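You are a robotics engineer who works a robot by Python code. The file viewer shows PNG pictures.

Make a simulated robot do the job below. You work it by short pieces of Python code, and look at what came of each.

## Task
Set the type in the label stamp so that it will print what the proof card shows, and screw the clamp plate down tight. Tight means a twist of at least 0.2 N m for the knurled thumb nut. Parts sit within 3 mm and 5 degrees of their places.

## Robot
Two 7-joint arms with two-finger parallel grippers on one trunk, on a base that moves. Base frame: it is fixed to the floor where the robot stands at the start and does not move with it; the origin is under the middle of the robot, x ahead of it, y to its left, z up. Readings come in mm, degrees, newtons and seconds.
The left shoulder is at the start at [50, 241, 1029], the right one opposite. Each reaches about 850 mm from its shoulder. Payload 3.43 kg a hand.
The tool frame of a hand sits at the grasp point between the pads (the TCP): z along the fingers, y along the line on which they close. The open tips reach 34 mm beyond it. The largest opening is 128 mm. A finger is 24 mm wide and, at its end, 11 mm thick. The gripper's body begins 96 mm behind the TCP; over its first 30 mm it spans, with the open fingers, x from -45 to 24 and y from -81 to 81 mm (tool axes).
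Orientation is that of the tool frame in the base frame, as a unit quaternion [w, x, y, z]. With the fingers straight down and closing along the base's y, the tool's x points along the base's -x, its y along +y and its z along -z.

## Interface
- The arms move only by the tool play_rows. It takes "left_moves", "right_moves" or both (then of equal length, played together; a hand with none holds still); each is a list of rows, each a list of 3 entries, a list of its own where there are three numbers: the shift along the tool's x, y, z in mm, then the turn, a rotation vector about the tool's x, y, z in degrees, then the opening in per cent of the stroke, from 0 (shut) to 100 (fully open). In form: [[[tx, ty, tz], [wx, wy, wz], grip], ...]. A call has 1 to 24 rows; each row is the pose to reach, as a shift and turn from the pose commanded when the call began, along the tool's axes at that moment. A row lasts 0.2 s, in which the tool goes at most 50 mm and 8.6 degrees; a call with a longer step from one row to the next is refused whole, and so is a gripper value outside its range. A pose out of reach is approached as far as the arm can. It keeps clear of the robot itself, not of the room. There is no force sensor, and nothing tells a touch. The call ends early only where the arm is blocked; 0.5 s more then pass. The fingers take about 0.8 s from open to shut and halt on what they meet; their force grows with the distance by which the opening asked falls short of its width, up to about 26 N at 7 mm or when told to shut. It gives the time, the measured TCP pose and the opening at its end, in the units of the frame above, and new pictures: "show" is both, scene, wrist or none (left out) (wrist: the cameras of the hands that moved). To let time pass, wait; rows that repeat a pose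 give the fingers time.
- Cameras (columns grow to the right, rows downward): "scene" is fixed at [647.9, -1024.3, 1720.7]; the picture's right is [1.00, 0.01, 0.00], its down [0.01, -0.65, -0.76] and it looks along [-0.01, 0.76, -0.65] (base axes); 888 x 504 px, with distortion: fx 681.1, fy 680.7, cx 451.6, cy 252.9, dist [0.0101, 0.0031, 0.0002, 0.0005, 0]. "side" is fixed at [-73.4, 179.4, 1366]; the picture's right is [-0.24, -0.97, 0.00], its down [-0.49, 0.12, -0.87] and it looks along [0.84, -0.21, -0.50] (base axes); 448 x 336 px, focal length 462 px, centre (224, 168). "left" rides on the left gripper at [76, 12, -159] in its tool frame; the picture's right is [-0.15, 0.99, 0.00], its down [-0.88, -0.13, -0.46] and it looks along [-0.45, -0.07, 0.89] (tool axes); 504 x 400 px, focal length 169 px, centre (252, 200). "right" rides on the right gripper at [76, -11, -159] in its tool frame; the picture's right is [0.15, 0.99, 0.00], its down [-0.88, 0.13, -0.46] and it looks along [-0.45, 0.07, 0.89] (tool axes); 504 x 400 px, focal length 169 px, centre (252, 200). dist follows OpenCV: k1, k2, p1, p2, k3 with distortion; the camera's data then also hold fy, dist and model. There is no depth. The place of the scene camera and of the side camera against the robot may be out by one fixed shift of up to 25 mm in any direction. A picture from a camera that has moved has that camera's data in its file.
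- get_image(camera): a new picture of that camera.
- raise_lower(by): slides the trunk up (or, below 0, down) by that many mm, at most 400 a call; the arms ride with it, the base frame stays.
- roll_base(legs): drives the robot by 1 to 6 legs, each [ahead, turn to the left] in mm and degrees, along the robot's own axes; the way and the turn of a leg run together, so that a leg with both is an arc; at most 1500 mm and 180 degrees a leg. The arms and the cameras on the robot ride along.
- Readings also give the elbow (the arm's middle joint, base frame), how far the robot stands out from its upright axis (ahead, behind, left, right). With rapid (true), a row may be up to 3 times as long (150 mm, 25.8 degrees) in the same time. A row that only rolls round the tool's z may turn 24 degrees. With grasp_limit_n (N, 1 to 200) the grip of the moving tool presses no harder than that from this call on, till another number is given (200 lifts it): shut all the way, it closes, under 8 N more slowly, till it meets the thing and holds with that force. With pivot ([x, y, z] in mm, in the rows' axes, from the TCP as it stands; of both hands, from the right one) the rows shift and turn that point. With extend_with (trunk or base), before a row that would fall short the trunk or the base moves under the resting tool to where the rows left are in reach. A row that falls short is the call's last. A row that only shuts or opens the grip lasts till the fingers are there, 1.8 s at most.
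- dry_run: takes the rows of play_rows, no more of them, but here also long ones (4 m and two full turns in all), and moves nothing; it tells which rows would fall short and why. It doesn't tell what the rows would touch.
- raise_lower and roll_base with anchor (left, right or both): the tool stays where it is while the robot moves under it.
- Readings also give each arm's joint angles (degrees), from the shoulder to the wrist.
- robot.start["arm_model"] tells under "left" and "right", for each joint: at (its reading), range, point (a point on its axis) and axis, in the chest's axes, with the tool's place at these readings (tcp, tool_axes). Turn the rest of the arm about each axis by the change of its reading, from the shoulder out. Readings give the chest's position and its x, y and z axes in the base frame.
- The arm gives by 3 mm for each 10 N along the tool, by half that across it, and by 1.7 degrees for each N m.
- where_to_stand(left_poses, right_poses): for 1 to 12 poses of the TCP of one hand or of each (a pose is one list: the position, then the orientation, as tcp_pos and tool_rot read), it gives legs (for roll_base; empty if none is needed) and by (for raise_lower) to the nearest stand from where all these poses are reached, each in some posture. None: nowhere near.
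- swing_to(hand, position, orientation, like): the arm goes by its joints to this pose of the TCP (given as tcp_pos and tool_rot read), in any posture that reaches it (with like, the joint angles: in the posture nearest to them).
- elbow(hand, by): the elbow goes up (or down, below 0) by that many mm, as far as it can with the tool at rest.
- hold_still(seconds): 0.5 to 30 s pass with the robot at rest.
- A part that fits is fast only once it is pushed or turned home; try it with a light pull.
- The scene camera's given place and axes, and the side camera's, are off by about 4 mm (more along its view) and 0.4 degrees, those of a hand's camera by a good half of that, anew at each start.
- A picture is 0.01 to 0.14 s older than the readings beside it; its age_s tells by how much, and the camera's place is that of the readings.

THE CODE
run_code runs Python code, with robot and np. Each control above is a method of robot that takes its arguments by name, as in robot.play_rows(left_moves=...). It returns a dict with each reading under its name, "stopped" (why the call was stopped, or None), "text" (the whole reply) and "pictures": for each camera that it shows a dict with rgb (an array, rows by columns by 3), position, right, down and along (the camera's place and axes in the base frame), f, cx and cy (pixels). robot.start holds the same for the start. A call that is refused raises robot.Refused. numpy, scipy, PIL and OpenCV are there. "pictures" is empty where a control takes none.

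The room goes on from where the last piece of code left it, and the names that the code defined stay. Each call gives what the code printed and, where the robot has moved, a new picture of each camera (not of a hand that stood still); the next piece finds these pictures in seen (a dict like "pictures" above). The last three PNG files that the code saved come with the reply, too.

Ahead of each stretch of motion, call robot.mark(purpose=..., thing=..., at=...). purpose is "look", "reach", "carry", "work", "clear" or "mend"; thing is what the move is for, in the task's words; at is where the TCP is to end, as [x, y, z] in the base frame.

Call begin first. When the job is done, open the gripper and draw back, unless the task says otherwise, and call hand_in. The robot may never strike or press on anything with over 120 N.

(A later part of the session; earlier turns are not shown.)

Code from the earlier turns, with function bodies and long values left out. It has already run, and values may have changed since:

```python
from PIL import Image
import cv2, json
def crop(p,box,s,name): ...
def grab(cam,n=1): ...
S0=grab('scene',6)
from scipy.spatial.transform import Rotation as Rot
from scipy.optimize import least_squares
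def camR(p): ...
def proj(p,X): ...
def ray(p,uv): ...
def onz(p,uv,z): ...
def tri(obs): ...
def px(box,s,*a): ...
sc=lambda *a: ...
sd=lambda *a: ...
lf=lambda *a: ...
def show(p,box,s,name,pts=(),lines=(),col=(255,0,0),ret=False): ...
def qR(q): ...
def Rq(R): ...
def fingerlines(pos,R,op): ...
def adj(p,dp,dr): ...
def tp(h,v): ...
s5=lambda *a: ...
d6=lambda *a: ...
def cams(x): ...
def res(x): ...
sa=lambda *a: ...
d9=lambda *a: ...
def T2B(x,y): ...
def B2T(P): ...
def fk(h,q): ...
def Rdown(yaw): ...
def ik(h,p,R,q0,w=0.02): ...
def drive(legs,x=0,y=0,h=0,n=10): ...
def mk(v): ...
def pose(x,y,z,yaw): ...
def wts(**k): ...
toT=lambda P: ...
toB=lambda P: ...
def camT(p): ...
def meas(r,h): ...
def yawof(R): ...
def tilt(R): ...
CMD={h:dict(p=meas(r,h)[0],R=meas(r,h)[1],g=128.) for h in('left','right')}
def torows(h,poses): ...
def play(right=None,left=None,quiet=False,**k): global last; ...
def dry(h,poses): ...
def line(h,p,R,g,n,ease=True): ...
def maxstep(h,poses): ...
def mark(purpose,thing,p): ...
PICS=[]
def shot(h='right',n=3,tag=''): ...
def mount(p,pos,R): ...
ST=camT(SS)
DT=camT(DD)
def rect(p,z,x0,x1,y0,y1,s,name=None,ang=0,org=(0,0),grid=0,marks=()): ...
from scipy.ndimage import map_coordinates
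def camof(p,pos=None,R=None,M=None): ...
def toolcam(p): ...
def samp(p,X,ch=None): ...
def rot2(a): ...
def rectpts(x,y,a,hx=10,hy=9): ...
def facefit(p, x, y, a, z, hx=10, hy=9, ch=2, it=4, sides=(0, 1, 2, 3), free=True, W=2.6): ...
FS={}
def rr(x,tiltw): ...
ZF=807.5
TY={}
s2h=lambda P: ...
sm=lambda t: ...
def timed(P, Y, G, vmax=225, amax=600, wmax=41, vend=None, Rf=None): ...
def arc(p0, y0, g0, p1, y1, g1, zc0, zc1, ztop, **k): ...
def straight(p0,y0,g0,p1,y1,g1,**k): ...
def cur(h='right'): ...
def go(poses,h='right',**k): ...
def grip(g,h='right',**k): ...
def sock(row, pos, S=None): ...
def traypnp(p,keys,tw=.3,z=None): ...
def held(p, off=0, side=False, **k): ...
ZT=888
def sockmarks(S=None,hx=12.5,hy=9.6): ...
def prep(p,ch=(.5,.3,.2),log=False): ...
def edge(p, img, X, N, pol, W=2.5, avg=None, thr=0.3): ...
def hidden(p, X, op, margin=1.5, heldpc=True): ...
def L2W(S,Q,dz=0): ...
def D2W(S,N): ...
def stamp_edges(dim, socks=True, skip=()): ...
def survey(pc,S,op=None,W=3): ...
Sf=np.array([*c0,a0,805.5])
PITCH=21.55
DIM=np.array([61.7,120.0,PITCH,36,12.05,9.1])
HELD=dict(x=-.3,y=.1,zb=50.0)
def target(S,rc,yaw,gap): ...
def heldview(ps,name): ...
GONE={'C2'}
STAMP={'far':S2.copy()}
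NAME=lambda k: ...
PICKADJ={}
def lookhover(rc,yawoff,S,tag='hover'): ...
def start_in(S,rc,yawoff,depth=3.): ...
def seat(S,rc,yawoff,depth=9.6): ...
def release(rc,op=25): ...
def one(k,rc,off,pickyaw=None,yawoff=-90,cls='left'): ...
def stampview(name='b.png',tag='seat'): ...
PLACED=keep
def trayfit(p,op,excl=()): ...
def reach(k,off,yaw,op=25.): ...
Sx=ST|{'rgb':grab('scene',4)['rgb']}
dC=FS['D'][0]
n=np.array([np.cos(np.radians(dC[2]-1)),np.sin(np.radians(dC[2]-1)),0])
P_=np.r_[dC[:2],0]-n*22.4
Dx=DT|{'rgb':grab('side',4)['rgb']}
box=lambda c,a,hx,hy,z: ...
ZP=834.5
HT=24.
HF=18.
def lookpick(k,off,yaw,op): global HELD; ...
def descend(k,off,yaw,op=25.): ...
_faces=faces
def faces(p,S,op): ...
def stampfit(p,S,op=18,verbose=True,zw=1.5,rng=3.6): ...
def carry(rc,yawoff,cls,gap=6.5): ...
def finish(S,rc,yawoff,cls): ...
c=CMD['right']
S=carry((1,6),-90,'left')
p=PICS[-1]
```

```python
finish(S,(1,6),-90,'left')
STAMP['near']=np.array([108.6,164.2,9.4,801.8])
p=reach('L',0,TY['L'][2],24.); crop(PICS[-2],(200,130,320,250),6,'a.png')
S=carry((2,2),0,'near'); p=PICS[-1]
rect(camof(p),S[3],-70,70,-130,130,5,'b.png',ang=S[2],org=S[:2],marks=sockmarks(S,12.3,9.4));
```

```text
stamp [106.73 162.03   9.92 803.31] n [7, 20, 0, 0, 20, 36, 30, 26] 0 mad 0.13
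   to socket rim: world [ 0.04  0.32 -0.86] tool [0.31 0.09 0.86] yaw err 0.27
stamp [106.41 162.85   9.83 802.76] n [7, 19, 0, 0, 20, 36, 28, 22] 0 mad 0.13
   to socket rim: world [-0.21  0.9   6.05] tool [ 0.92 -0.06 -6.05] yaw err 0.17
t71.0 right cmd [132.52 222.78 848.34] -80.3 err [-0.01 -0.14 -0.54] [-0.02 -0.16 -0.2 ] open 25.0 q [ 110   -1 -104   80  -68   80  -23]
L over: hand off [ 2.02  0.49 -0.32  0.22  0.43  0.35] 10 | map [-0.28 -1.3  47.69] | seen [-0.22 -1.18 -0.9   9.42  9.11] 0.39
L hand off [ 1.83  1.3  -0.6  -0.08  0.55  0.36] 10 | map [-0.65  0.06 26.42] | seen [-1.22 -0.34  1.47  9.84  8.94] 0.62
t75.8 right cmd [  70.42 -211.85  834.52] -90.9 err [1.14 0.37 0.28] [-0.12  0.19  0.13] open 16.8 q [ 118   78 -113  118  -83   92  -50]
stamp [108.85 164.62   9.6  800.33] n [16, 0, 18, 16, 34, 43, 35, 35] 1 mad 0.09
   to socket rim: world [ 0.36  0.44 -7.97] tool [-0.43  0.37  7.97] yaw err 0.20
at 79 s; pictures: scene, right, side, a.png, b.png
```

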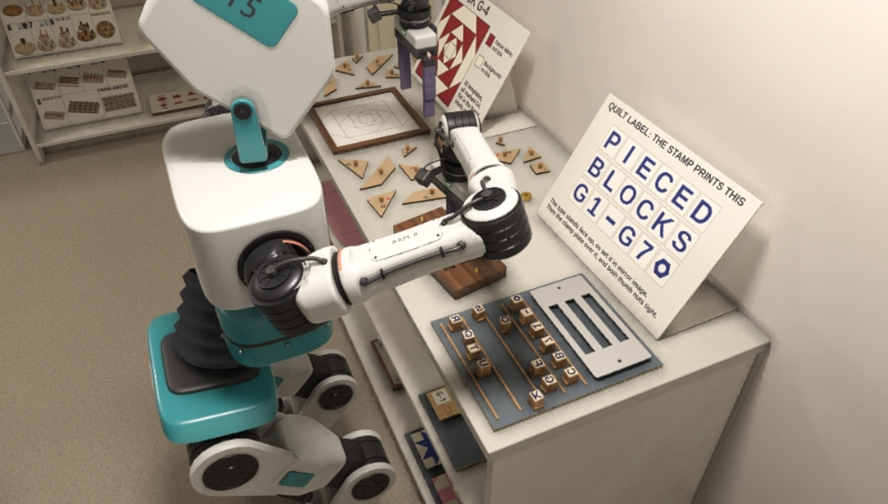

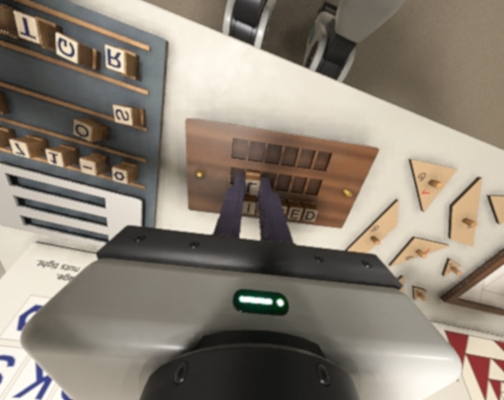

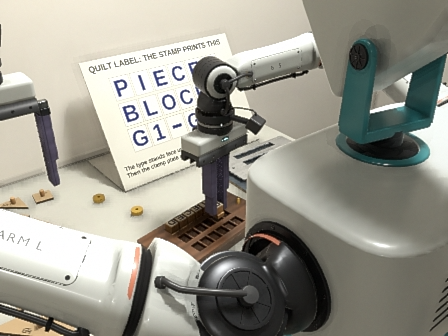

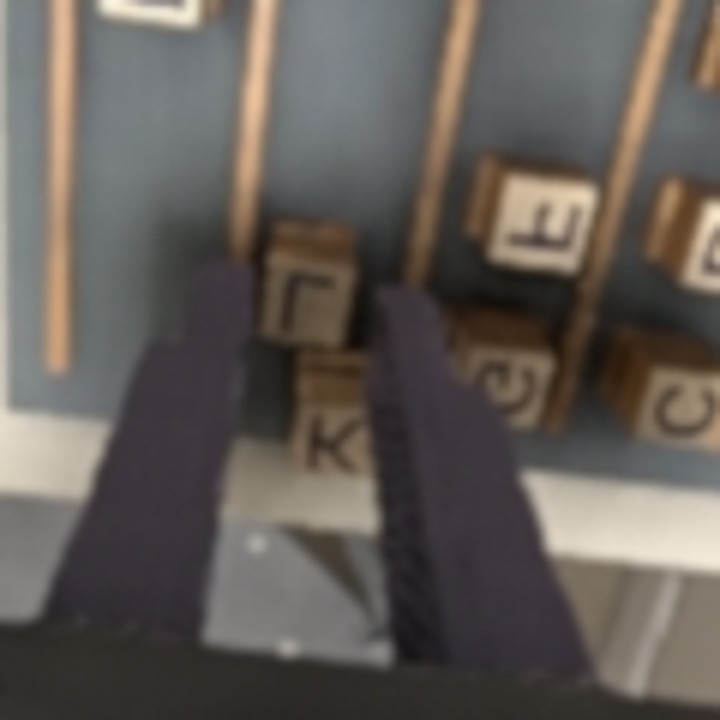

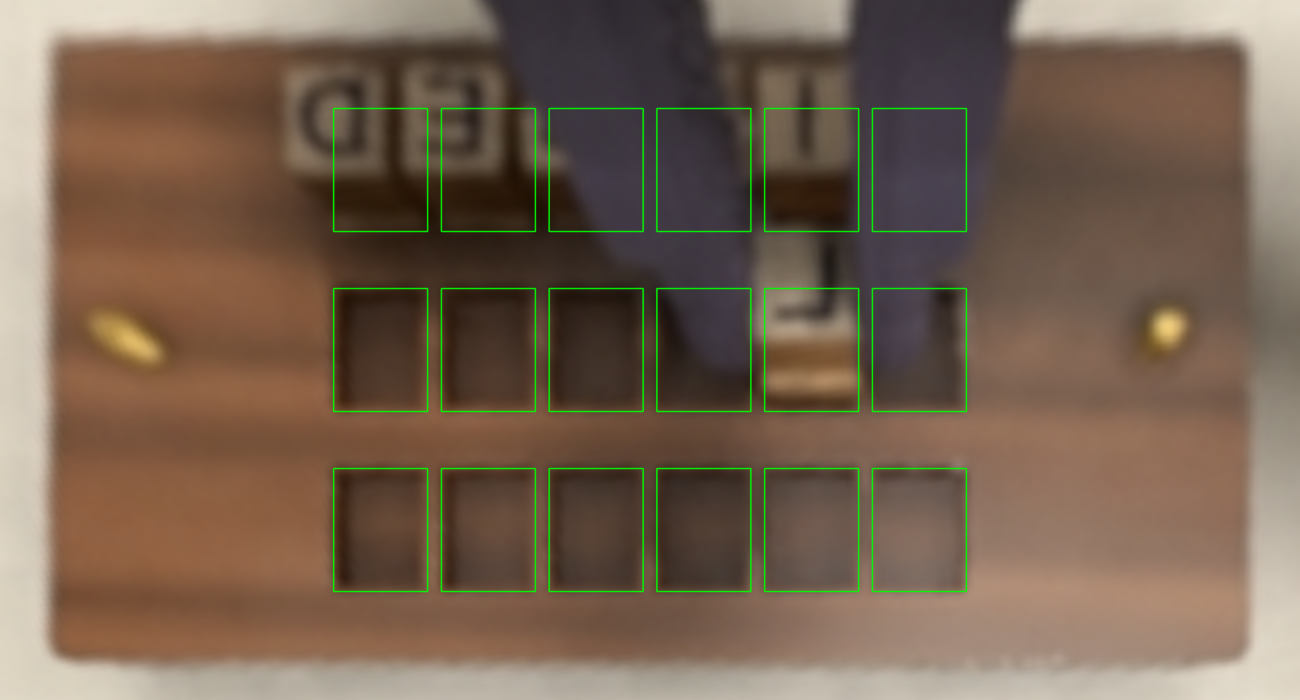

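```python
def heldview(ps,name,z=None):
    ims=[np.clip(rect(toolcam(q),z or HELD['zf'],-20,30,-22,22,10,None,grid=5)*1.6,0,255).astype(np.uint8) for q in ps]; Image.fromarray(np.hstack(ims)).save(name)
heldview(PICS[-2:],'a.png'); print(HELD)
for q in PICS[-2:]:
    tc=toolcam(q); ys=np.linspace(-6,6,7); img=prep(tc,(0,0,1.))
    for x0,pol in((8.5,-1),(-10.5,1)):
        d,m=edge(tc,img,np.c_[np.full(7,x0),ys,np.full(7,HELD['zf'])],np.tile([1.,0,0],(7,1)),pol,W=2); print(x0+d,m.round(0))
```

```text
{'k': 'L', 'x': np.float64(-1.0494580654622252), 'y': 0.1, 'zf': np.float64(26.422480214996437), 'zb': np.float64(50.42248021499644), 'ym': np.float64(-0.3408095195772188), 'side': np.True_, 'd': array([ 1.83,  1.3 , -0.6 , -0.08,  0.55,  0.36])}
[8.96 8.63 8.49 8.63 8.72 8.47 8.22] [ 9.  8. 10. 11.  9. 12. 13.]
[-10.77 -11.14 -10.94  -9.94  -9.34 -10.5  -10.5 ] [14. 16. 18. 13.  5.  0.  0.]
[8.06 8.34 8.4  8.26 8.3  8.46 8.52] [22. 21. 22. 28. 31. 31. 26.]
[-10.87 -11.18 -11.   -11.19 -11.18 -11.1  -11.11] [12. 12. 14. 20. 22. 23. 17.]
at 79 s; pictures: a.png
```

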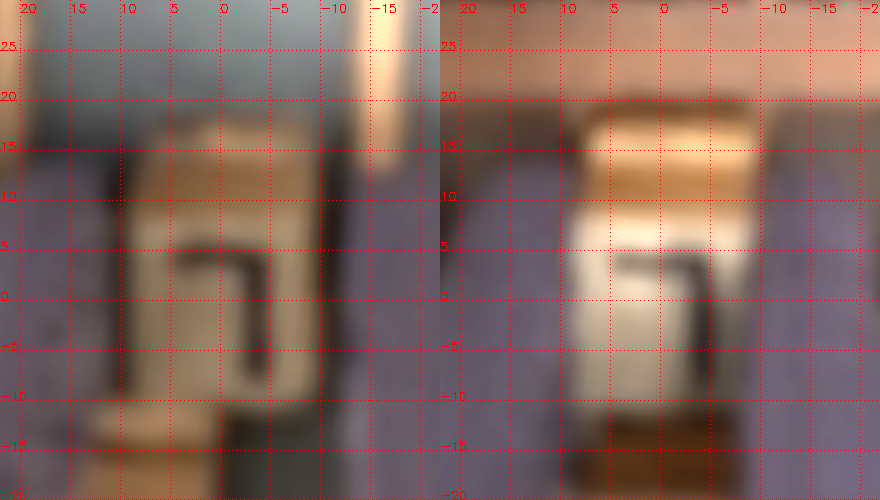

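```python
HELD['x']=-1.3; OP=24.5
def release(rc,op=OP):
    mark('clear','type '+NAME(HELD['k']),CMD['right']['p']); grip(op,quiet=True); PLACED[rc]=HELD['k']
def one(k,rc,off,pickyaw=None,yawoff=-90,cls='left'):
    reach(k,off,TY[k][2]-90 if pickyaw is None else pickyaw,OP); S=carry(rc,yawoff,cls)
    d=target(S,rc,cur()[1],0)-CMD['right']['p']; assert np.abs(d[:2]).max()<4 and -10<d[2]<-2,d
    finish(S,rc,yawoff,cls); return S
finish(S,(2,2),0,'near')
S=one('B',(2,1),3)
ims=[]
for q in PICS:
    if q['tag'] in('at I','over I','at E1','at C2','look C','hover L'):
        try:
            d,n=trayfit(q,25) if False else (None,None)
            pc=camof(q); best=None
            for dx in(-2,0,2):
                for dy in(-2,0,2):
                    v,e=facefit(pc,TY['S'][0]+dx,TY['S'][1]+dy,TY['S'][2],ZF,hx=9.5)
                    if best is None or e<best[1]: best=v,e
            v=best[0]; ims.append(rect(pc,ZF,-11,11,-11,11,10,ang=v[2],org=v[:2])[:,::-1].astype(float))
        except Exception as ex: print(ex)
M=np.mean(ims,0)
Image.fromarray(np.vstack([np.hstack(ims),np.hstack([M,M[::-1,::-1]]+[M*0]*(len(ims)-2))]).astype(np.uint8)).save('a.png')
src=np.float32([px((520,80),4,*a) for a in[(359,51),(972,488),(553,1040),(72,535)]]); dst=np.float32([(0,0),(1260,0),(1260,900),(0,900)])
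Image.fromarray(cv2.warpPerspective(S0['rgb'],cv2.getPerspectiveTransform(src,dst),(1260,900),flags=cv2.INTER_CUBIC)).save('b.png')
```

```text
stamp [108.99 165.12   9.33 800.55] n [16, 0, 18, 16, 34, 43, 35, 36] 1 mad 0.09
   to socket rim: world [-0.01  0.47 -0.98] tool [-0.07  0.47  0.98] yaw err -0.27
stamp [108.88 164.7    9.48 800.79] n [16, 0, 18, 16, 34, 40, 36, 36] 1 mad 0.09
   to socket rim: world [-0.04 -0.21  6.84] tool [ 0.07 -0.2  -6.84] yaw err -0.12
B over: hand off [ 1.19  0.61 -0.85  0.37  0.03  0.27] 9 | map [ 2.52 -0.01 47.16] | seen [ 2.38 -0.    0.25  9.25  9.58] 0.18
B hand off [ 0.95  0.68 -0.89  0.32 -0.03  0.43] 9 | map [ 3.22  0.3  26.68] | seen [ 3.12 -0.02  0.81  9.31  9.35] 0.12
t86.3 right cmd [ 159.37 -191.34  835.05] -89.7 err [ 0.23 -0.07 -0.85] [0.25 0.03 0.14] open 17.9 q [ 116   61 -117   99  -78   85  -56]
stamp [107.25 161.99   9.44 804.44] n [22, 22, 0, 5, 28, 40, 35, 36] 6 mad 0.16
   to socket rim: world [ 0.54 -0.46 -3.86] tool [-0.54  0.45  3.86] yaw err -0.22
stamp [106.8  162.11   9.25 803.65] n [22, 22, 0, 5, 26, 40, 35, 35] 6 mad 0.14
   to socket rim: world [-0.63  0.09 -1.99] tool [ 0.19 -0.61  1.99] yaw err -0.19
stamp [106.61 161.93   9.21 803.04] n [22, 23, 0, 5, 30, 40, 34, 36] 6 mad 0.18
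   to socket rim: world [-0.48 -0.15  5.99] tool [-0.07 -0.5  -5.99] yaw err -0.24
at 91 s; pictures: scene, right, side, a.png, b.png
```

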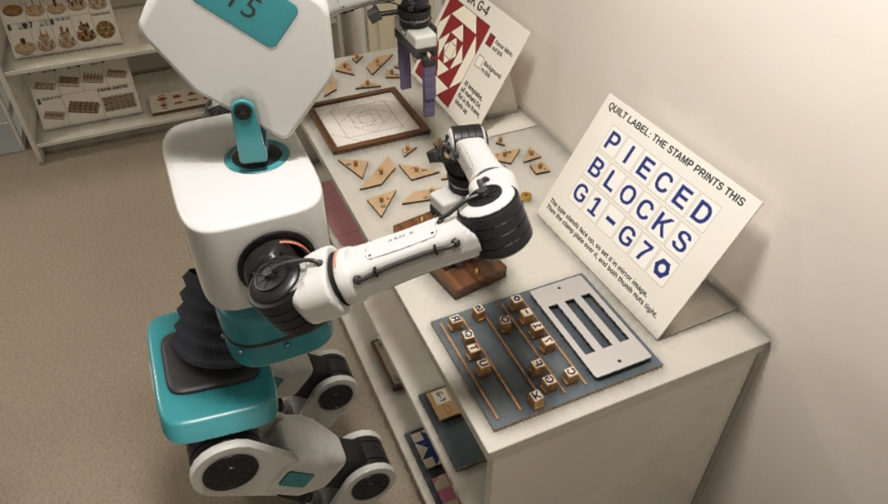

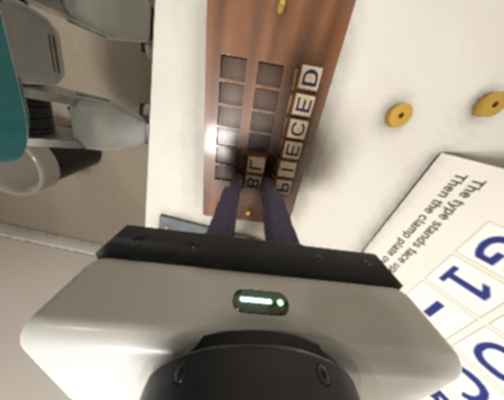

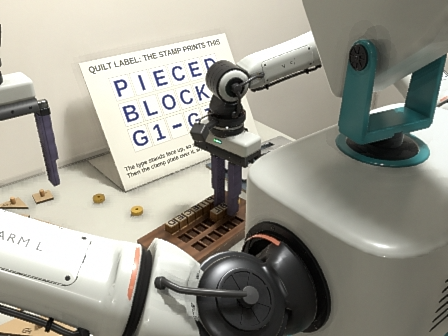

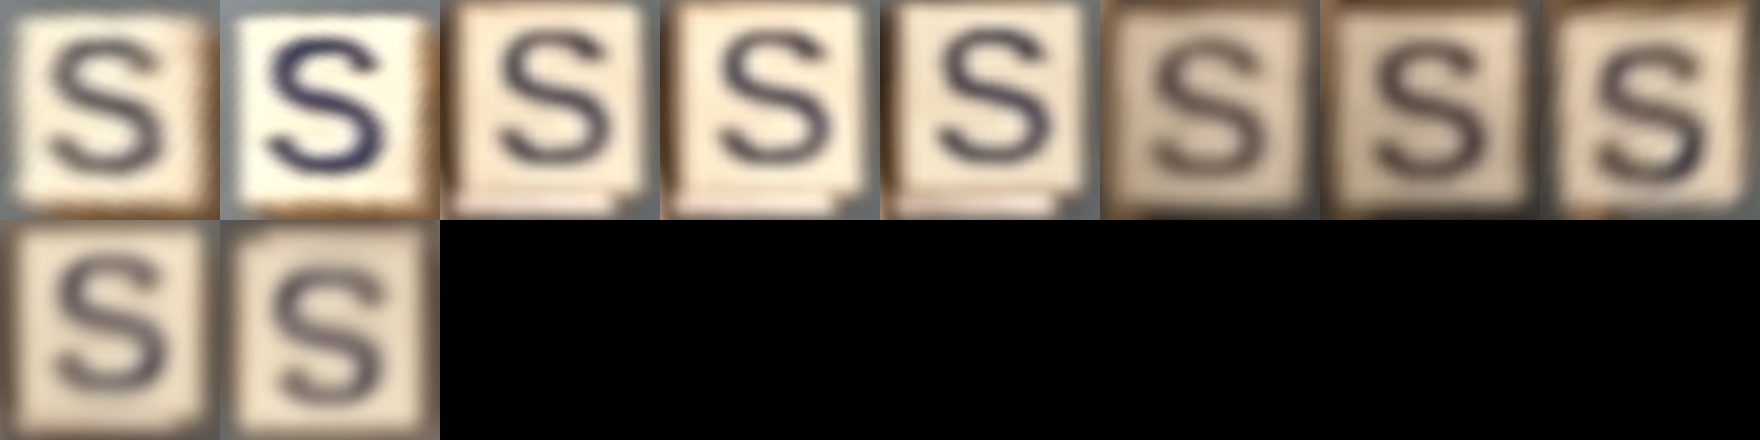

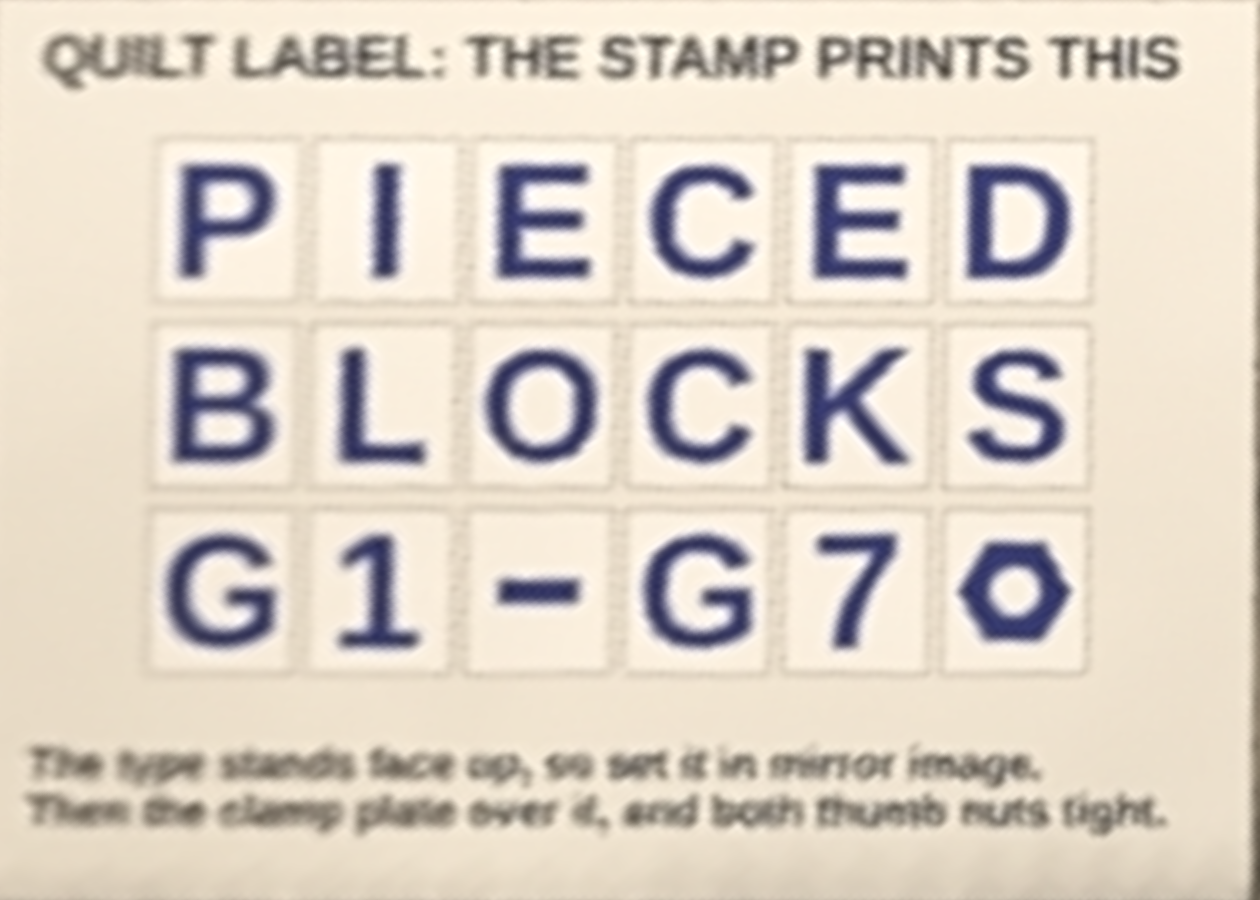

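```python
S=one('O',(2,3),-3)
S=one('C1',(2,4),-3)
stampview()
```

```text
O over: hand off [-3.88 -0.75 -0.83  0.14  0.08  0.13] 9 | map [-5.29  1.36 47.17] | seen [-5.56  1.08 -1.58  9.2   9.88] 0.20
O hand off [-1.8  -0.1  -0.86  0.09  0.15  0.02] 8 | map [-0.78 -0.55 26.67] | seen [-0.89 -0.54 -0.42  9.18  9.48] 0.16
Traceback (most recent call last):
  File "code48", line 2, in <module>
    S=one('O',(2,3),-3)
  File "code47", line 6, in one
    reach(k,off,TY[k][2]-90 if pickyaw is None else pickyaw,OP); S=carry(rc,yawoff,cls)
    ~~~~~^^^^^^^^^^^^^^^^^^^^^^^^^^^^^^^^^^^^^^^^^^^^^^^^^^^^^^
  File "code40", line 42, in reach
    go(P,quiet=True); return descend(k,off,yaw,op)
                             ~~~~~~~^^^^^^^^^^^^^^
  File "code44", line 25, in descend
    assert abs(HELD['ym'])<2.2 and abs(HELD['x']-off)<1.8 and abs(HELD['zf']-27)<2.5
           ^^^^^^^^^^^^^^^^^^^^^^^^^^^^^^^^^^^^^^^^^^^^^^^^^^^^^^^^^^^^^^^^^^^^^^^^^
AssertionError
at 95 s; pictures: scene, right, side
```

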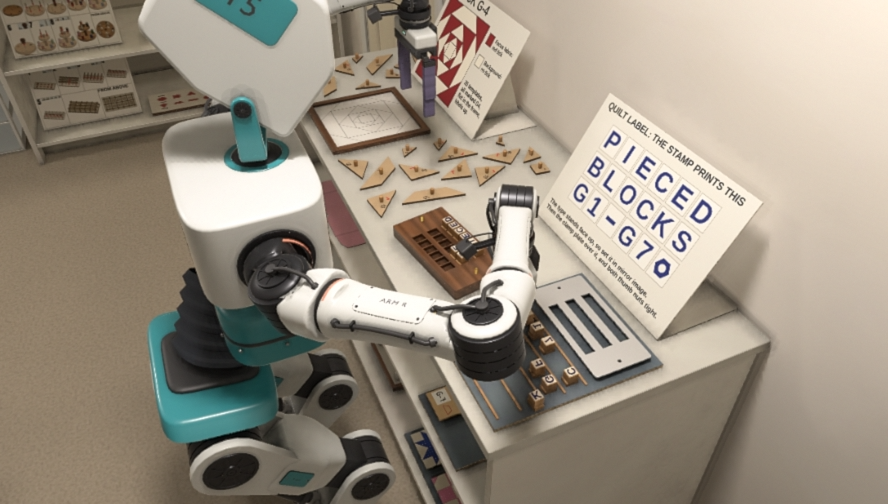

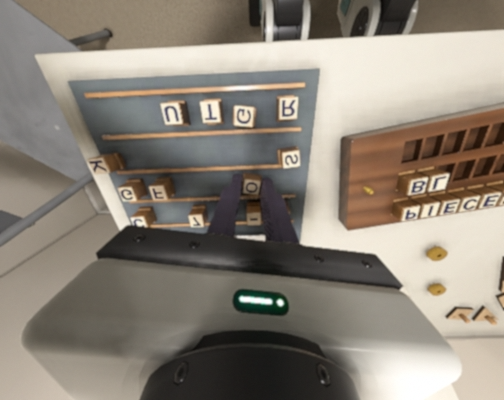

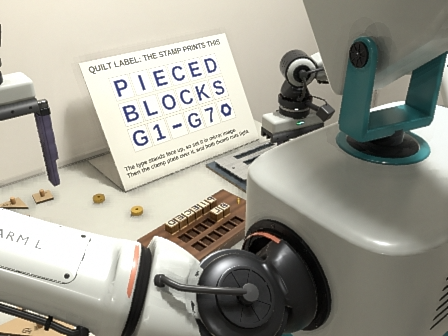

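```python
def trim(k,off,op):
    c=CMD['right']; go([(c['p']+c['R']@np.array([(HELD['x']-off)*.9,(HELD['ym']-.1)*.6,0]),c['R'],op)],quiet=True); lookpick(k,off,cur()[1],op)
def descend(k,off,yaw,op=25.):
    x,y,a=TY[k]; R=Rdown(yaw); t=np.array([x,y,ZP])-R@np.array([off,0,0])
    p=shot(tag='over '+k); d,n=trayfit(p,op,[k])
    pos=p['cmd']['p']+d[:3]; Rr=Rot.from_rotvec(np.radians(d[3:])).as_matrix()@R; m=Rr.T@(np.array([x,y,ZF])-pos)
    side=abs(((a-yaw)+90)%180-90)<45; hx,hy=(9.5,9) if side else (9,9.5)
    v,e=facefit(toolcam(p),m[0],m[1],0,m[2],hx=hx,hy=hy,W=2.4)
    print(k,'over: hand off',d,n,'| map',m,'| seen',v,'%.2f'%e)
    assert n>=2 and np.abs(v[:2]-m[:2]).max()<1.5 and abs(v[2])<4 and np.abs(d[:3]).max()<5
    q=p['cmd']['p']+R@np.array([v[0]-off,v[1]-.1,0])*.7; q[2]=ZP-np.clip(d[2]+.3,-1.5,1.5)
    c=p['cmd']['p']; go([(np.r_[q[:2],c[2]-5],R,op),(np.r_[q[:2],q[2]+4],R,op),(q,R,op)],quiet=True)
    p=lookpick(k,off,yaw,op)
    assert abs(HELD['ym'])<2.4 and abs(HELD['x']-off)<4 and abs(HELD['zf']-27)<2.6
    if off and HELD['x']*np.sign(off)<1.4: trim(k,off,op)
    assert abs(HELD['x']-off)<2.5 and (not off or HELD['x']*np.sign(off)>1.3)
    return p
PICKADJ={-1:np.array([-.9,-.8,0]),0:np.array([1.6,.2,0]),-2:np.array([-2.2,1.4,0])}
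trim('O',-3,OP); assert -5<HELD['x']<-1.4
S=carry((2,3),-90,'left'); finish(S,(2,3),-90,'left')
S=one('C1',(2,4),-3)
stampview()
```

```text
O hand off [-2.47 -0.34 -0.83  0.37  0.01 -0.  ] 9 | map [-3.29  0.06 26.69] | seen [-3.48 -0.19 -0.23  9.17  9.38] 0.12
t96.0 right cmd [113.74 -73.81 835.03] -10.3 err [-0.34  0.56  0.17] [0.25 0.04 0.33] open 18.0 q [ 108   53 -104  114  -80   86 -111]
stamp [106.2  162.09   9.64 802.21] n [14, 22, 18, 0, 15, 35, 27, 24] 3 mad 0.14
   to socket rim: world [-0.42 -0.16 -6.09] tool [-0.09 -0.44  6.09] yaw err 0.19
stamp [105.88 161.68   9.79 802.4 ] n [15, 23, 18, 0, 14, 34, 27, 25] 3 mad 0.13
   to socket rim: world [-0.29 -0.41 -1.01] tool [-0.36 -0.36  1.01] yaw err 0.15
stamp [105.78 161.65   9.82 802.49] n [15, 23, 18, 0, 15, 34, 26, 26] 3 mad 0.13
   to socket rim: world [-0.22 -0.19  6.69] tool [-0.15 -0.25 -6.69] yaw err 0.18
C1 over: hand off [ 1.09  0.61 -1.1   0.2  -0.05  0.59] 7 | map [-2.97 -0.26 46.89] | seen [-2.75 -0.04  0.88  9.1   9.42] 0.29
C1 hand off [ 1.41  1.87 -0.32  0.2  -0.04  0.58] 6 | map [-4.34 -0.48 27.46] | seen [-4.18 -0.62 -0.73  9.3   9.18] 0.44
t105.4 right cmd [ 159.8  -222.91  835.3 ] -89.7 err [0.07 0.37 0.1 ] [ 0.16 -0.03 -0.28] open 17.7 q [ 118   63 -119   97  -78   85  -60]
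stamp [106.17 161.86   9.85 801.72] n [13, 20, 5, 0, 7, 31, 19, 18] 2 mad 0.15
   to socket rim: world [-0.14 -0.11 -6.58] tool [-0.09 -0.16  6.58] yaw err 0.22
stamp [107.1  161.23   9.51 801.75] n [13, 19, 5, 0, 6, 30, 19, 16] 2 mad 0.16
   to socket rim: world [ 1.   -0.63 -1.17] tool [-0.79  0.88  1.17] yaw err -0.34
stamp [106.2  161.64   9.48 800.73] n [12, 21, 6, 0, 8, 31, 19, 18] 2 mad 0.15
   to socket rim: world [-0.5   0.16  5.57] tool [ 0.25 -0.47 -5.57] yaw err -0.36
at 111 s; pictures: scene, right, side, b.png
```

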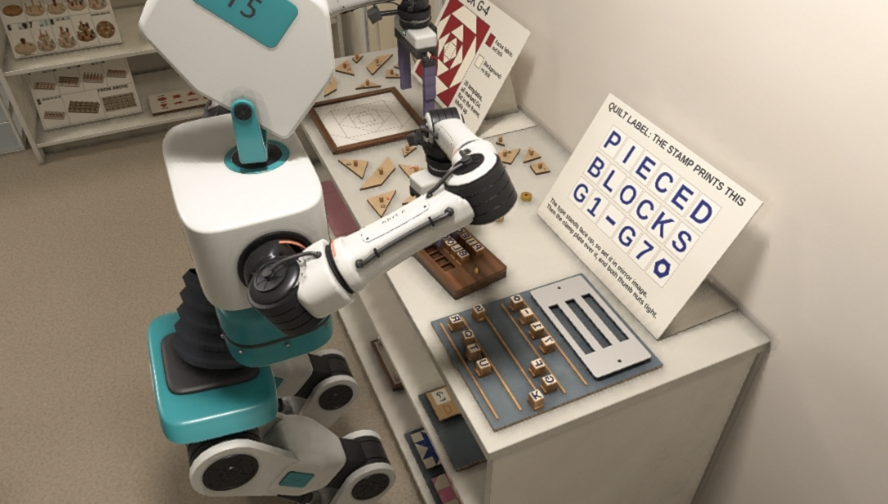

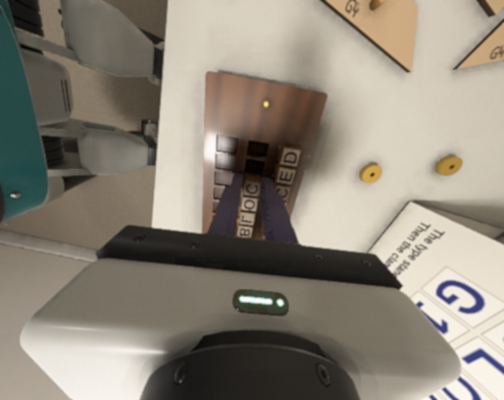

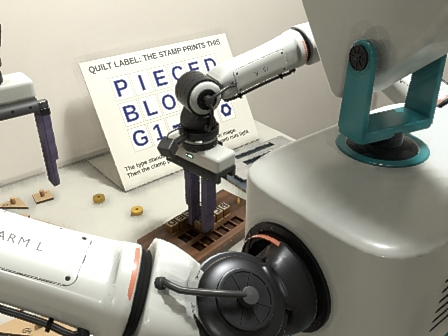

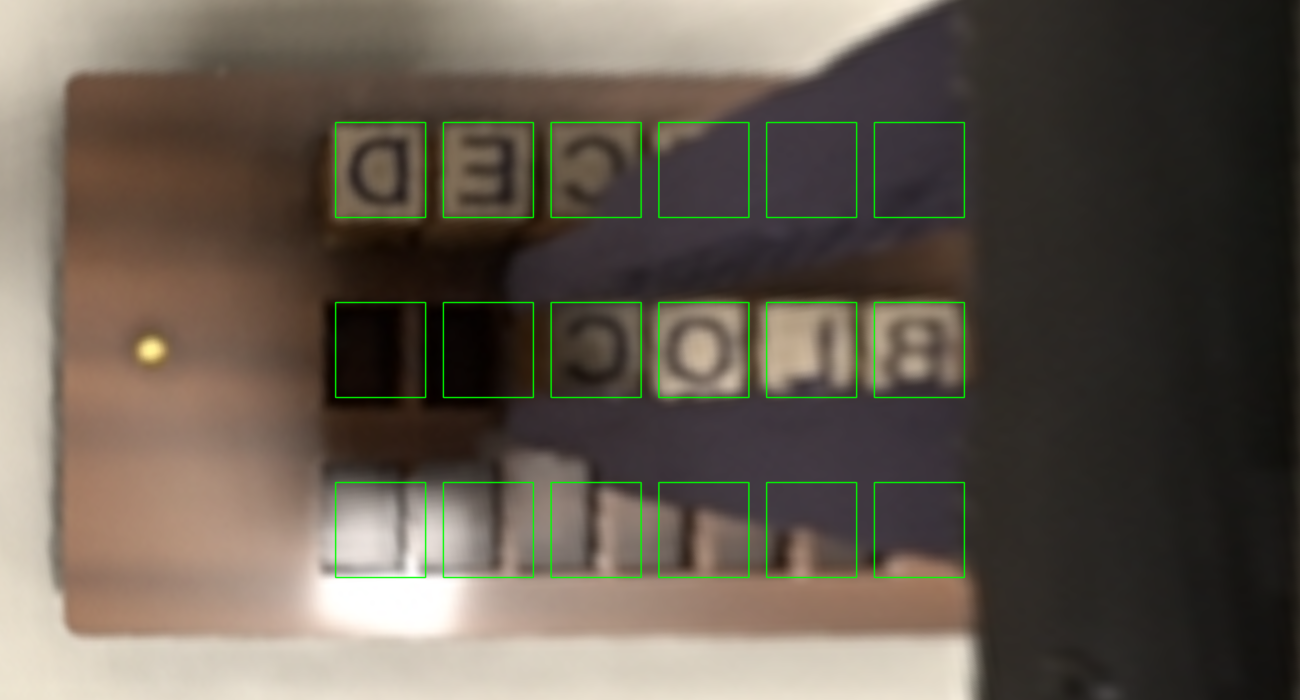

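```python
def stampfit(p,S,op=18,verbose=True,zw=1.2,rng=3.6):
    pc=camof(p); img=prep(pc); imb=prep(pc,(0,.3,.7)); S=np.array(S,float); z0=S[3]; cam=pc['position']
    E=stamp_edges(DIM,skip=PLACED); H=np.zeros(len(E)); POL=np.ones(len(E)); F=[]
    for (r_,c_) in PLACED:
        c=np.array([36*(2-r_),PITCH*(c_-3.5)])
        for n,h,k in[((1,0),9.5,8),((-1,0),9.5,8),((0,1),9.05,9),((0,-1),9.05,9)]:
            n=np.array(n,float); t=np.array([-n[1],n[0]])
            for s_ in(-5,0,5): F.append([*(c+n*h+s_*t),*n,k,r_,c_])
    if F: E=np.vstack([E,F]); H=np.r_[H,np.full(len(F),HF)]; POL=np.r_[POL,-np.ones(len(F))]
    face=E[:,4]>=8
    def vis(S):
        X=L2W(S,E[:,:2]); X[:,2]+=H; N=D2W(S,E[:,2:4]); inside=((cam-X)*N).sum(1)
        ok=~hidden(pc,X,op)&np.where(E[:,4]<4,inside<2,True)
        for rc in PLACED:
            for dz in(5,10,15,19):
                Q=X+(cam-X)*(dz/(cam[2]-S[3])); Lc=(Q[:,:2]-sock(*rc,S))@rot2(S[2]); ok&=face|~((np.abs(Lc[:,0])<13)&(np.abs(Lc[:,1])<12))
        return X,N,inside,ok
    X,N,inside,ok=vis(S); f=lambda Q:(lambda uv:map_coordinates(img,[uv[:,1],uv[:,0]],order=3,prefilter=False,mode='nearest'))(proj(pc,Q)-.5)
    g=np.arange(-rng,rng+.01,.3); sh=[]
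    for ax,kinds in((0,(0,1,4,5,8)),(1,(2,3,6,7,9))):
        s_=ok&np.isin(E[:,4],kinds); e=D2W(S,np.eye(2)[ax])[0]
        sc_=[np.clip(POL[s_]*(f(X[s_]+e*a+N[s_]*.7)-f(X[s_]+e*a-N[s_]*.7)),-25,25).sum() for a in g] if s_.any() else -np.abs(g)
        sh.append(g[int(np.argmax(sc_))])
    S[:2]+=rot2(S[2])@np.array(sh)
    for W in(2.,1.6):
        X,N,inside,ok=vis(S); T=np.cross([0,0,1],N)
        d,m=edge(pc,img,X,N,POL,W=W,avg=T*1.5); d2,m2=edge(pc,imb,X,N,POL,W=W,avg=T*1.5); d=np.where(face,d2,d); m=np.where(face,m2,m); ok&=m>4
        bias=np.where((E[:,4]>=4)&~face,np.where(inside<0,.3,-.3)*np.clip(np.abs(inside)/40,0,1),0)
        uv=proj(pc,X+N*(d-bias)[:,None]); w=np.where(E[:,4]<4,.8,np.where(face,.4,.6))*np.clip(m/15,.3,1)
        def rr(v):
            Y=onz(pc,uv[ok],v[3]+H[ok]); Lc=(Y[:,:2]-v[:2])@rot2(v[2])
            return np.r_[((Lc-E[ok,:2])*E[ok,2:4]).sum(1)*w[ok]/.15,(v[3]-z0)/zw*3]
        s=least_squares(rr,S,loss='soft_l1' if W>1.8 else 'cauchy'); S=s.x
    if verbose: print('stamp',S,'n',[int((ok&(E[:,4]==k)).sum()) for k in range(10)],'mad %.2f'%(np.median(np.abs(s.fun))*.15))
    return S
keep=dict(PLACED); order=[v for v in keep.values()]
for q in PICS:
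    w=q['tag'].split()
    if w[0] in('hover','in','seat') and len(w)>1 and w[1] in('D','B','O','C1','L'):
        PLACED=dict(list(keep.items())[:order.index(w[1])]); print(q['tag'],end=' '); stampfit(q,STAMP['near' if w[1]=='L' else 'left'])
PLACED=keep
```

```text
hover D stamp [106.4  161.78   9.63 802.93] n [7, 20, 0, 0, 20, 37, 27, 24, 8, 12] mad 0.10
in D stamp [106.69 161.95   9.9  803.18] n [7, 20, 0, 0, 20, 36, 30, 26, 8, 12] mad 0.12
seat D stamp [106.38 162.77   9.8  802.66] n [7, 19, 0, 0, 20, 36, 28, 22, 7, 11] mad 0.12
hover L stamp [108.84 164.62   9.59 800.34] n [16, 0, 18, 16, 34, 43, 35, 35, 16, 14] mad 0.09
in L stamp [108.97 165.1    9.32 800.57] n [16, 0, 18, 16, 34, 43, 35, 36, 16, 14] mad 0.09
seat L stamp [108.85 164.67   9.46 800.83] n [16, 0, 18, 16, 34, 40, 36, 36, 15, 13] mad 0.09
hover B stamp [107.22 162.16   9.45 804.25] n [22, 22, 0, 5, 28, 40, 35, 36, 40, 37] mad 0.14
in B stamp [106.77 162.26   9.26 803.44] n [22, 22, 0, 5, 26, 40, 35, 35, 39, 37] mad 0.14
seat B stamp [106.55 162.04   9.24 802.66] n [22, 23, 0, 5, 30, 40, 34, 36, 40, 37] mad 0.13
hover O stamp [106.18 162.12   9.66 802.08] n [14, 22, 18, 0, 15, 35, 27, 24, 25, 27] mad 0.11
in O stamp [105.86 161.7    9.81 802.27] n [15, 23, 18, 0, 14, 34, 27, 25, 26, 27] mad 0.11
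seat O stamp [105.75 161.68   9.84 802.38] n [15, 23, 18, 0, 15, 34, 26, 26, 26, 26] mad 0.10
hover C1 stamp [106.18 161.89   9.86 801.71] n [13, 20, 5, 0, 7, 31, 19, 18, 23, 25] mad 0.10
in C1 stamp [107.1  161.23   9.52 801.7 ] n [13, 19, 5, 0, 6, 30, 19, 15, 22, 24] mad 0.12
seat C1 stamp [106.18 161.74   9.52 800.67] n [12, 21, 6, 0, 8, 31, 19, 18, 23, 24] mad 0.12
at 111 s; pictures: none, as the robot has not moved
```

```python
S=one('K',(2,5),-3)
S=one('S',(2,6),-3)
def stampview(name='b.png',tag='seat',cls='left'):
    p=[q for q in PICS if q['tag'].startswith(tag)][-1]; S=stampfit(p,STAMP[cls],verbose=False)
    rect(camof(p),S[3]+HF,-70,70,-130,130,5,name,ang=S[2],org=S[:2],marks=sockmarks(S,9.5,9))
stampview()
```

```text
K over: hand off [ 4.22 -1.7   0.81  0.24 -0.08  0.34] 10 | map [-5.08 -0.24 48.8 ] | seen [-5.34 -0.    0.89  9.57  9.38] 0.32
K hand off [ 3.84 -1.94 -0.71  0.24 -0.07  0.39] 10 | map [-3.   -0.47 25.18] | seen [-3.63 -0.56  0.01 10.23  9.24] 0.47
t116.0 right cmd [  82.52 -243.04  833.39] -176.7 err [ 0.07  1.1  -1.39] [ 0.07 -0.25  0.13] open 18.1 q [ 129   79 -126  113  -82   90   29]
stamp [105.64 162.27   9.81 801.83] n [11, 17, 4, 0, 3, 23, 15, 10, 17, 21] mad 0.14
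   to socket rim: world [-1.18  0.65 -6.47] tool [ 0.84 -1.05  6.47] yaw err 0.24
stamp [105.66 162.47   9.55 802.04] n [11, 17, 6, 0, 2, 22, 14, 10, 17, 21] mad 0.09
   to socket rim: world [ 0.16  0.22 -0.99] tool [0.19 0.2  0.99] yaw err -0.26
stamp [105.3  162.83   9.61 802.01] n [11, 18, 4, 0, 3, 23, 11, 10, 17, 16] mad 0.10
   to socket rim: world [-0.33  0.44  6.57] tool [ 0.49 -0.25 -6.57] yaw err -0.20
S over: hand off [-3.05 -1.38  0.6   0.3   0.12  0.34] 8 | map [-4.66  0.7  48.59] | seen [-4.83  0.92 -1.11  9.19  9.81] 0.20
S hand off [-2.02 -1.76 -0.03  0.09  0.19  0.2 ] 7 | map [-2.41  0.87 26.06] | seen [-2.48  0.53  0.73  9.1   9.65] 0.32
t126.8 right cmd [ 83.06 -29.39 833.6 ] 7.1 err [ 1.01 -0.52  0.8 ] [ 0.13  0.1  -0.11] open 17.6 q [ 105   49  -99  120  -80   87 -117]
stamp [107.07 162.98   9.87 801.53] n [11, 15, 0, 0, 0, 16, 6, 5, 13, 18] mad 0.07
   to socket rim: world [ 0.61  0.89 -6.77] tool [0.78 0.75 6.77] yaw err 0.31
stamp [107.01 162.97   9.78 803.36] n [11, 15, 0, 0, 0, 16, 6, 6, 11, 15] mad 0.11
   to socket rim: world [0.02 0.01 0.63] tool [ 0.01  0.02 -0.63] yaw err -0.09
stamp [106.49 163.4    9.69 803.33] n [9, 15, 0, 0, 0, 16, 7, 6, 11, 12] mad 0.09
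   to socket rim: world [-0.43  0.44  6.58] tool [ 0.51 -0.35 -6.58] yaw err -0.18
at 132 s; pictures: scene, right, side, b.png
```

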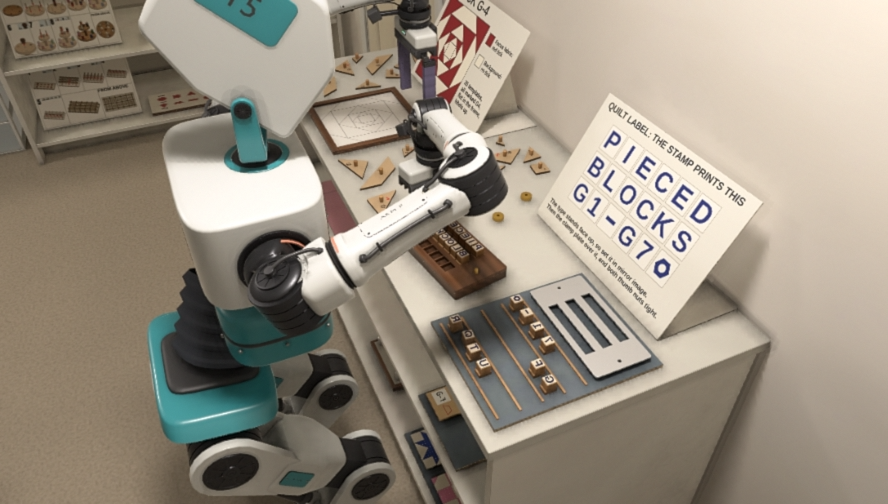

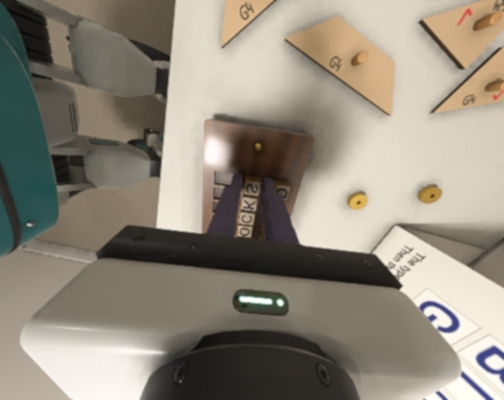

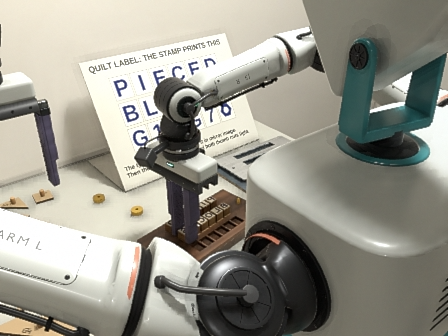

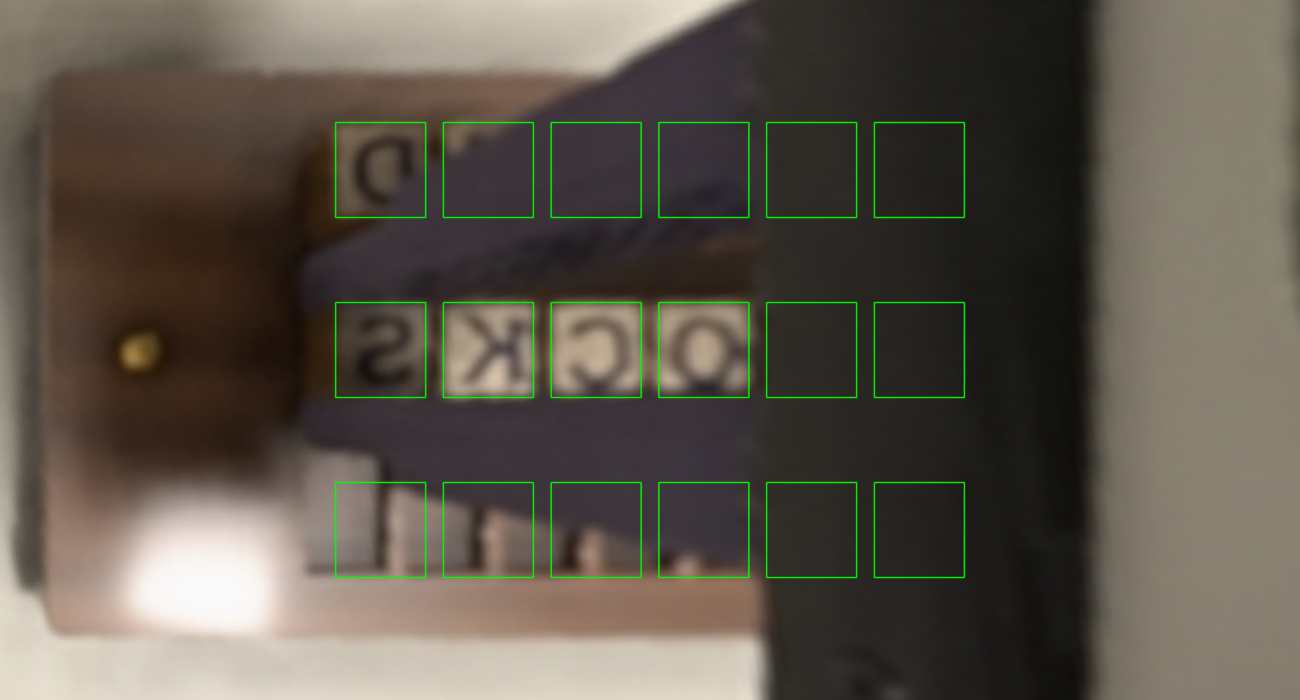

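```python
STAMP['far']=np.array([104.5,165.1,9.3,802.0])
S=one('G2',(3,4),0,pickyaw=TY['G2'][2]-180,yawoff=-180,cls='far')
stampview('a.png',cls='far')
S=one('7',(3,5),-3)
stampview()
```

```text
G2 over: hand off [ 2.49  1.29 -0.42 -0.07 -0.04  0.3 ] 6 | map [-0.61 -1.56 47.58] | seen [-0.58 -1.01 -0.06  9.67  9.13] 0.20
G2 hand off [ 1.83  0.63 -0.64 -0.09  0.04  0.39] 5 | map [ 0.51 -0.15 26.48] | seen [ 0.58  0.09 -0.02  9.57  9.07] 0.18
t136.4 right cmd [ 37.13 -80.58 834.62] -96.7 err [ 1.36 -0.39  1.08] [-0.04 -0.16  0.07] open 16.9 q [ 119   61 -114  131  -78   83  -17]
stamp [103.69 164.57   9.29 802.09] n [8, 17, 18, 18, 6, 10, 8, 14, 72, 72] mad 0.10
   to socket rim: world [-0.81 -0.52 -6.41] tool [-0.88  0.38  6.41] yaw err -0.01
stamp [104.17 164.8    9.22 802.2 ] n [11, 17, 18, 18, 8, 10, 10, 13, 72, 72] mad 0.10
   to socket rim: world [ 0.48  0.28 -1.09] tool [ 0.52 -0.19  1.09] yaw err -0.07
stamp [104.24 164.97   9.24 802.03] n [8, 17, 18, 18, 8, 10, 9, 13, 72, 72] mad 0.09
   to socket rim: world [0.27 0.26 6.42] tool [ 0.3  -0.22 -6.42] yaw err -0.05
7 over: hand off [-0.09  1.15 -1.7   0.06  0.01  0.23] 6 | map [-3.42  0.99 46.3 ] | seen [-3.35  0.81 -0.04  9.13  9.71] 0.16
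7 hand off [ 0.1   1.3  -0.83 -0.02  0.09  0.16] 6 | map [-3.25  0.33 27.58] | seen [-3.12  0.1   0.58  9.09  9.37] 0.17
t146.3 right cmd [ 159.96 -147.33  835.9 ] -89.7 err [ 0.51 -0.15 -0.6 ] [ 0.1   0.06 -0.18] open 18.0 q [ 116   56 -117  102  -76   83  -49]
stamp [105.74 162.26   9.69 803.1 ] n [22, 10, 7, 0, 11, 3, 6, 6, 35, 35] mad 0.09
   to socket rim: world [-0.86 -0.26 -5.2 ] tool [-0.11 -0.9   5.2 ] yaw err 0.02
stamp [105.36 162.3    9.67 802.39] n [21, 10, 8, 0, 13, 3, 7, 6, 36, 35] mad 0.10
   to socket rim: world [-0.37  0.06 -1.91] tool [ 0.12 -0.35  1.91] yaw err -0.02
stamp [105.37 162.25   9.6  801.72] n [20, 10, 6, 0, 12, 3, 5, 4, 36, 35] mad 0.09
   to socket rim: world [-0.11  0.01  5.93] tool [ 0.03 -0.11 -5.93] yaw err -0.09
at 151 s; pictures: scene, right, side, a.png, b.png
```

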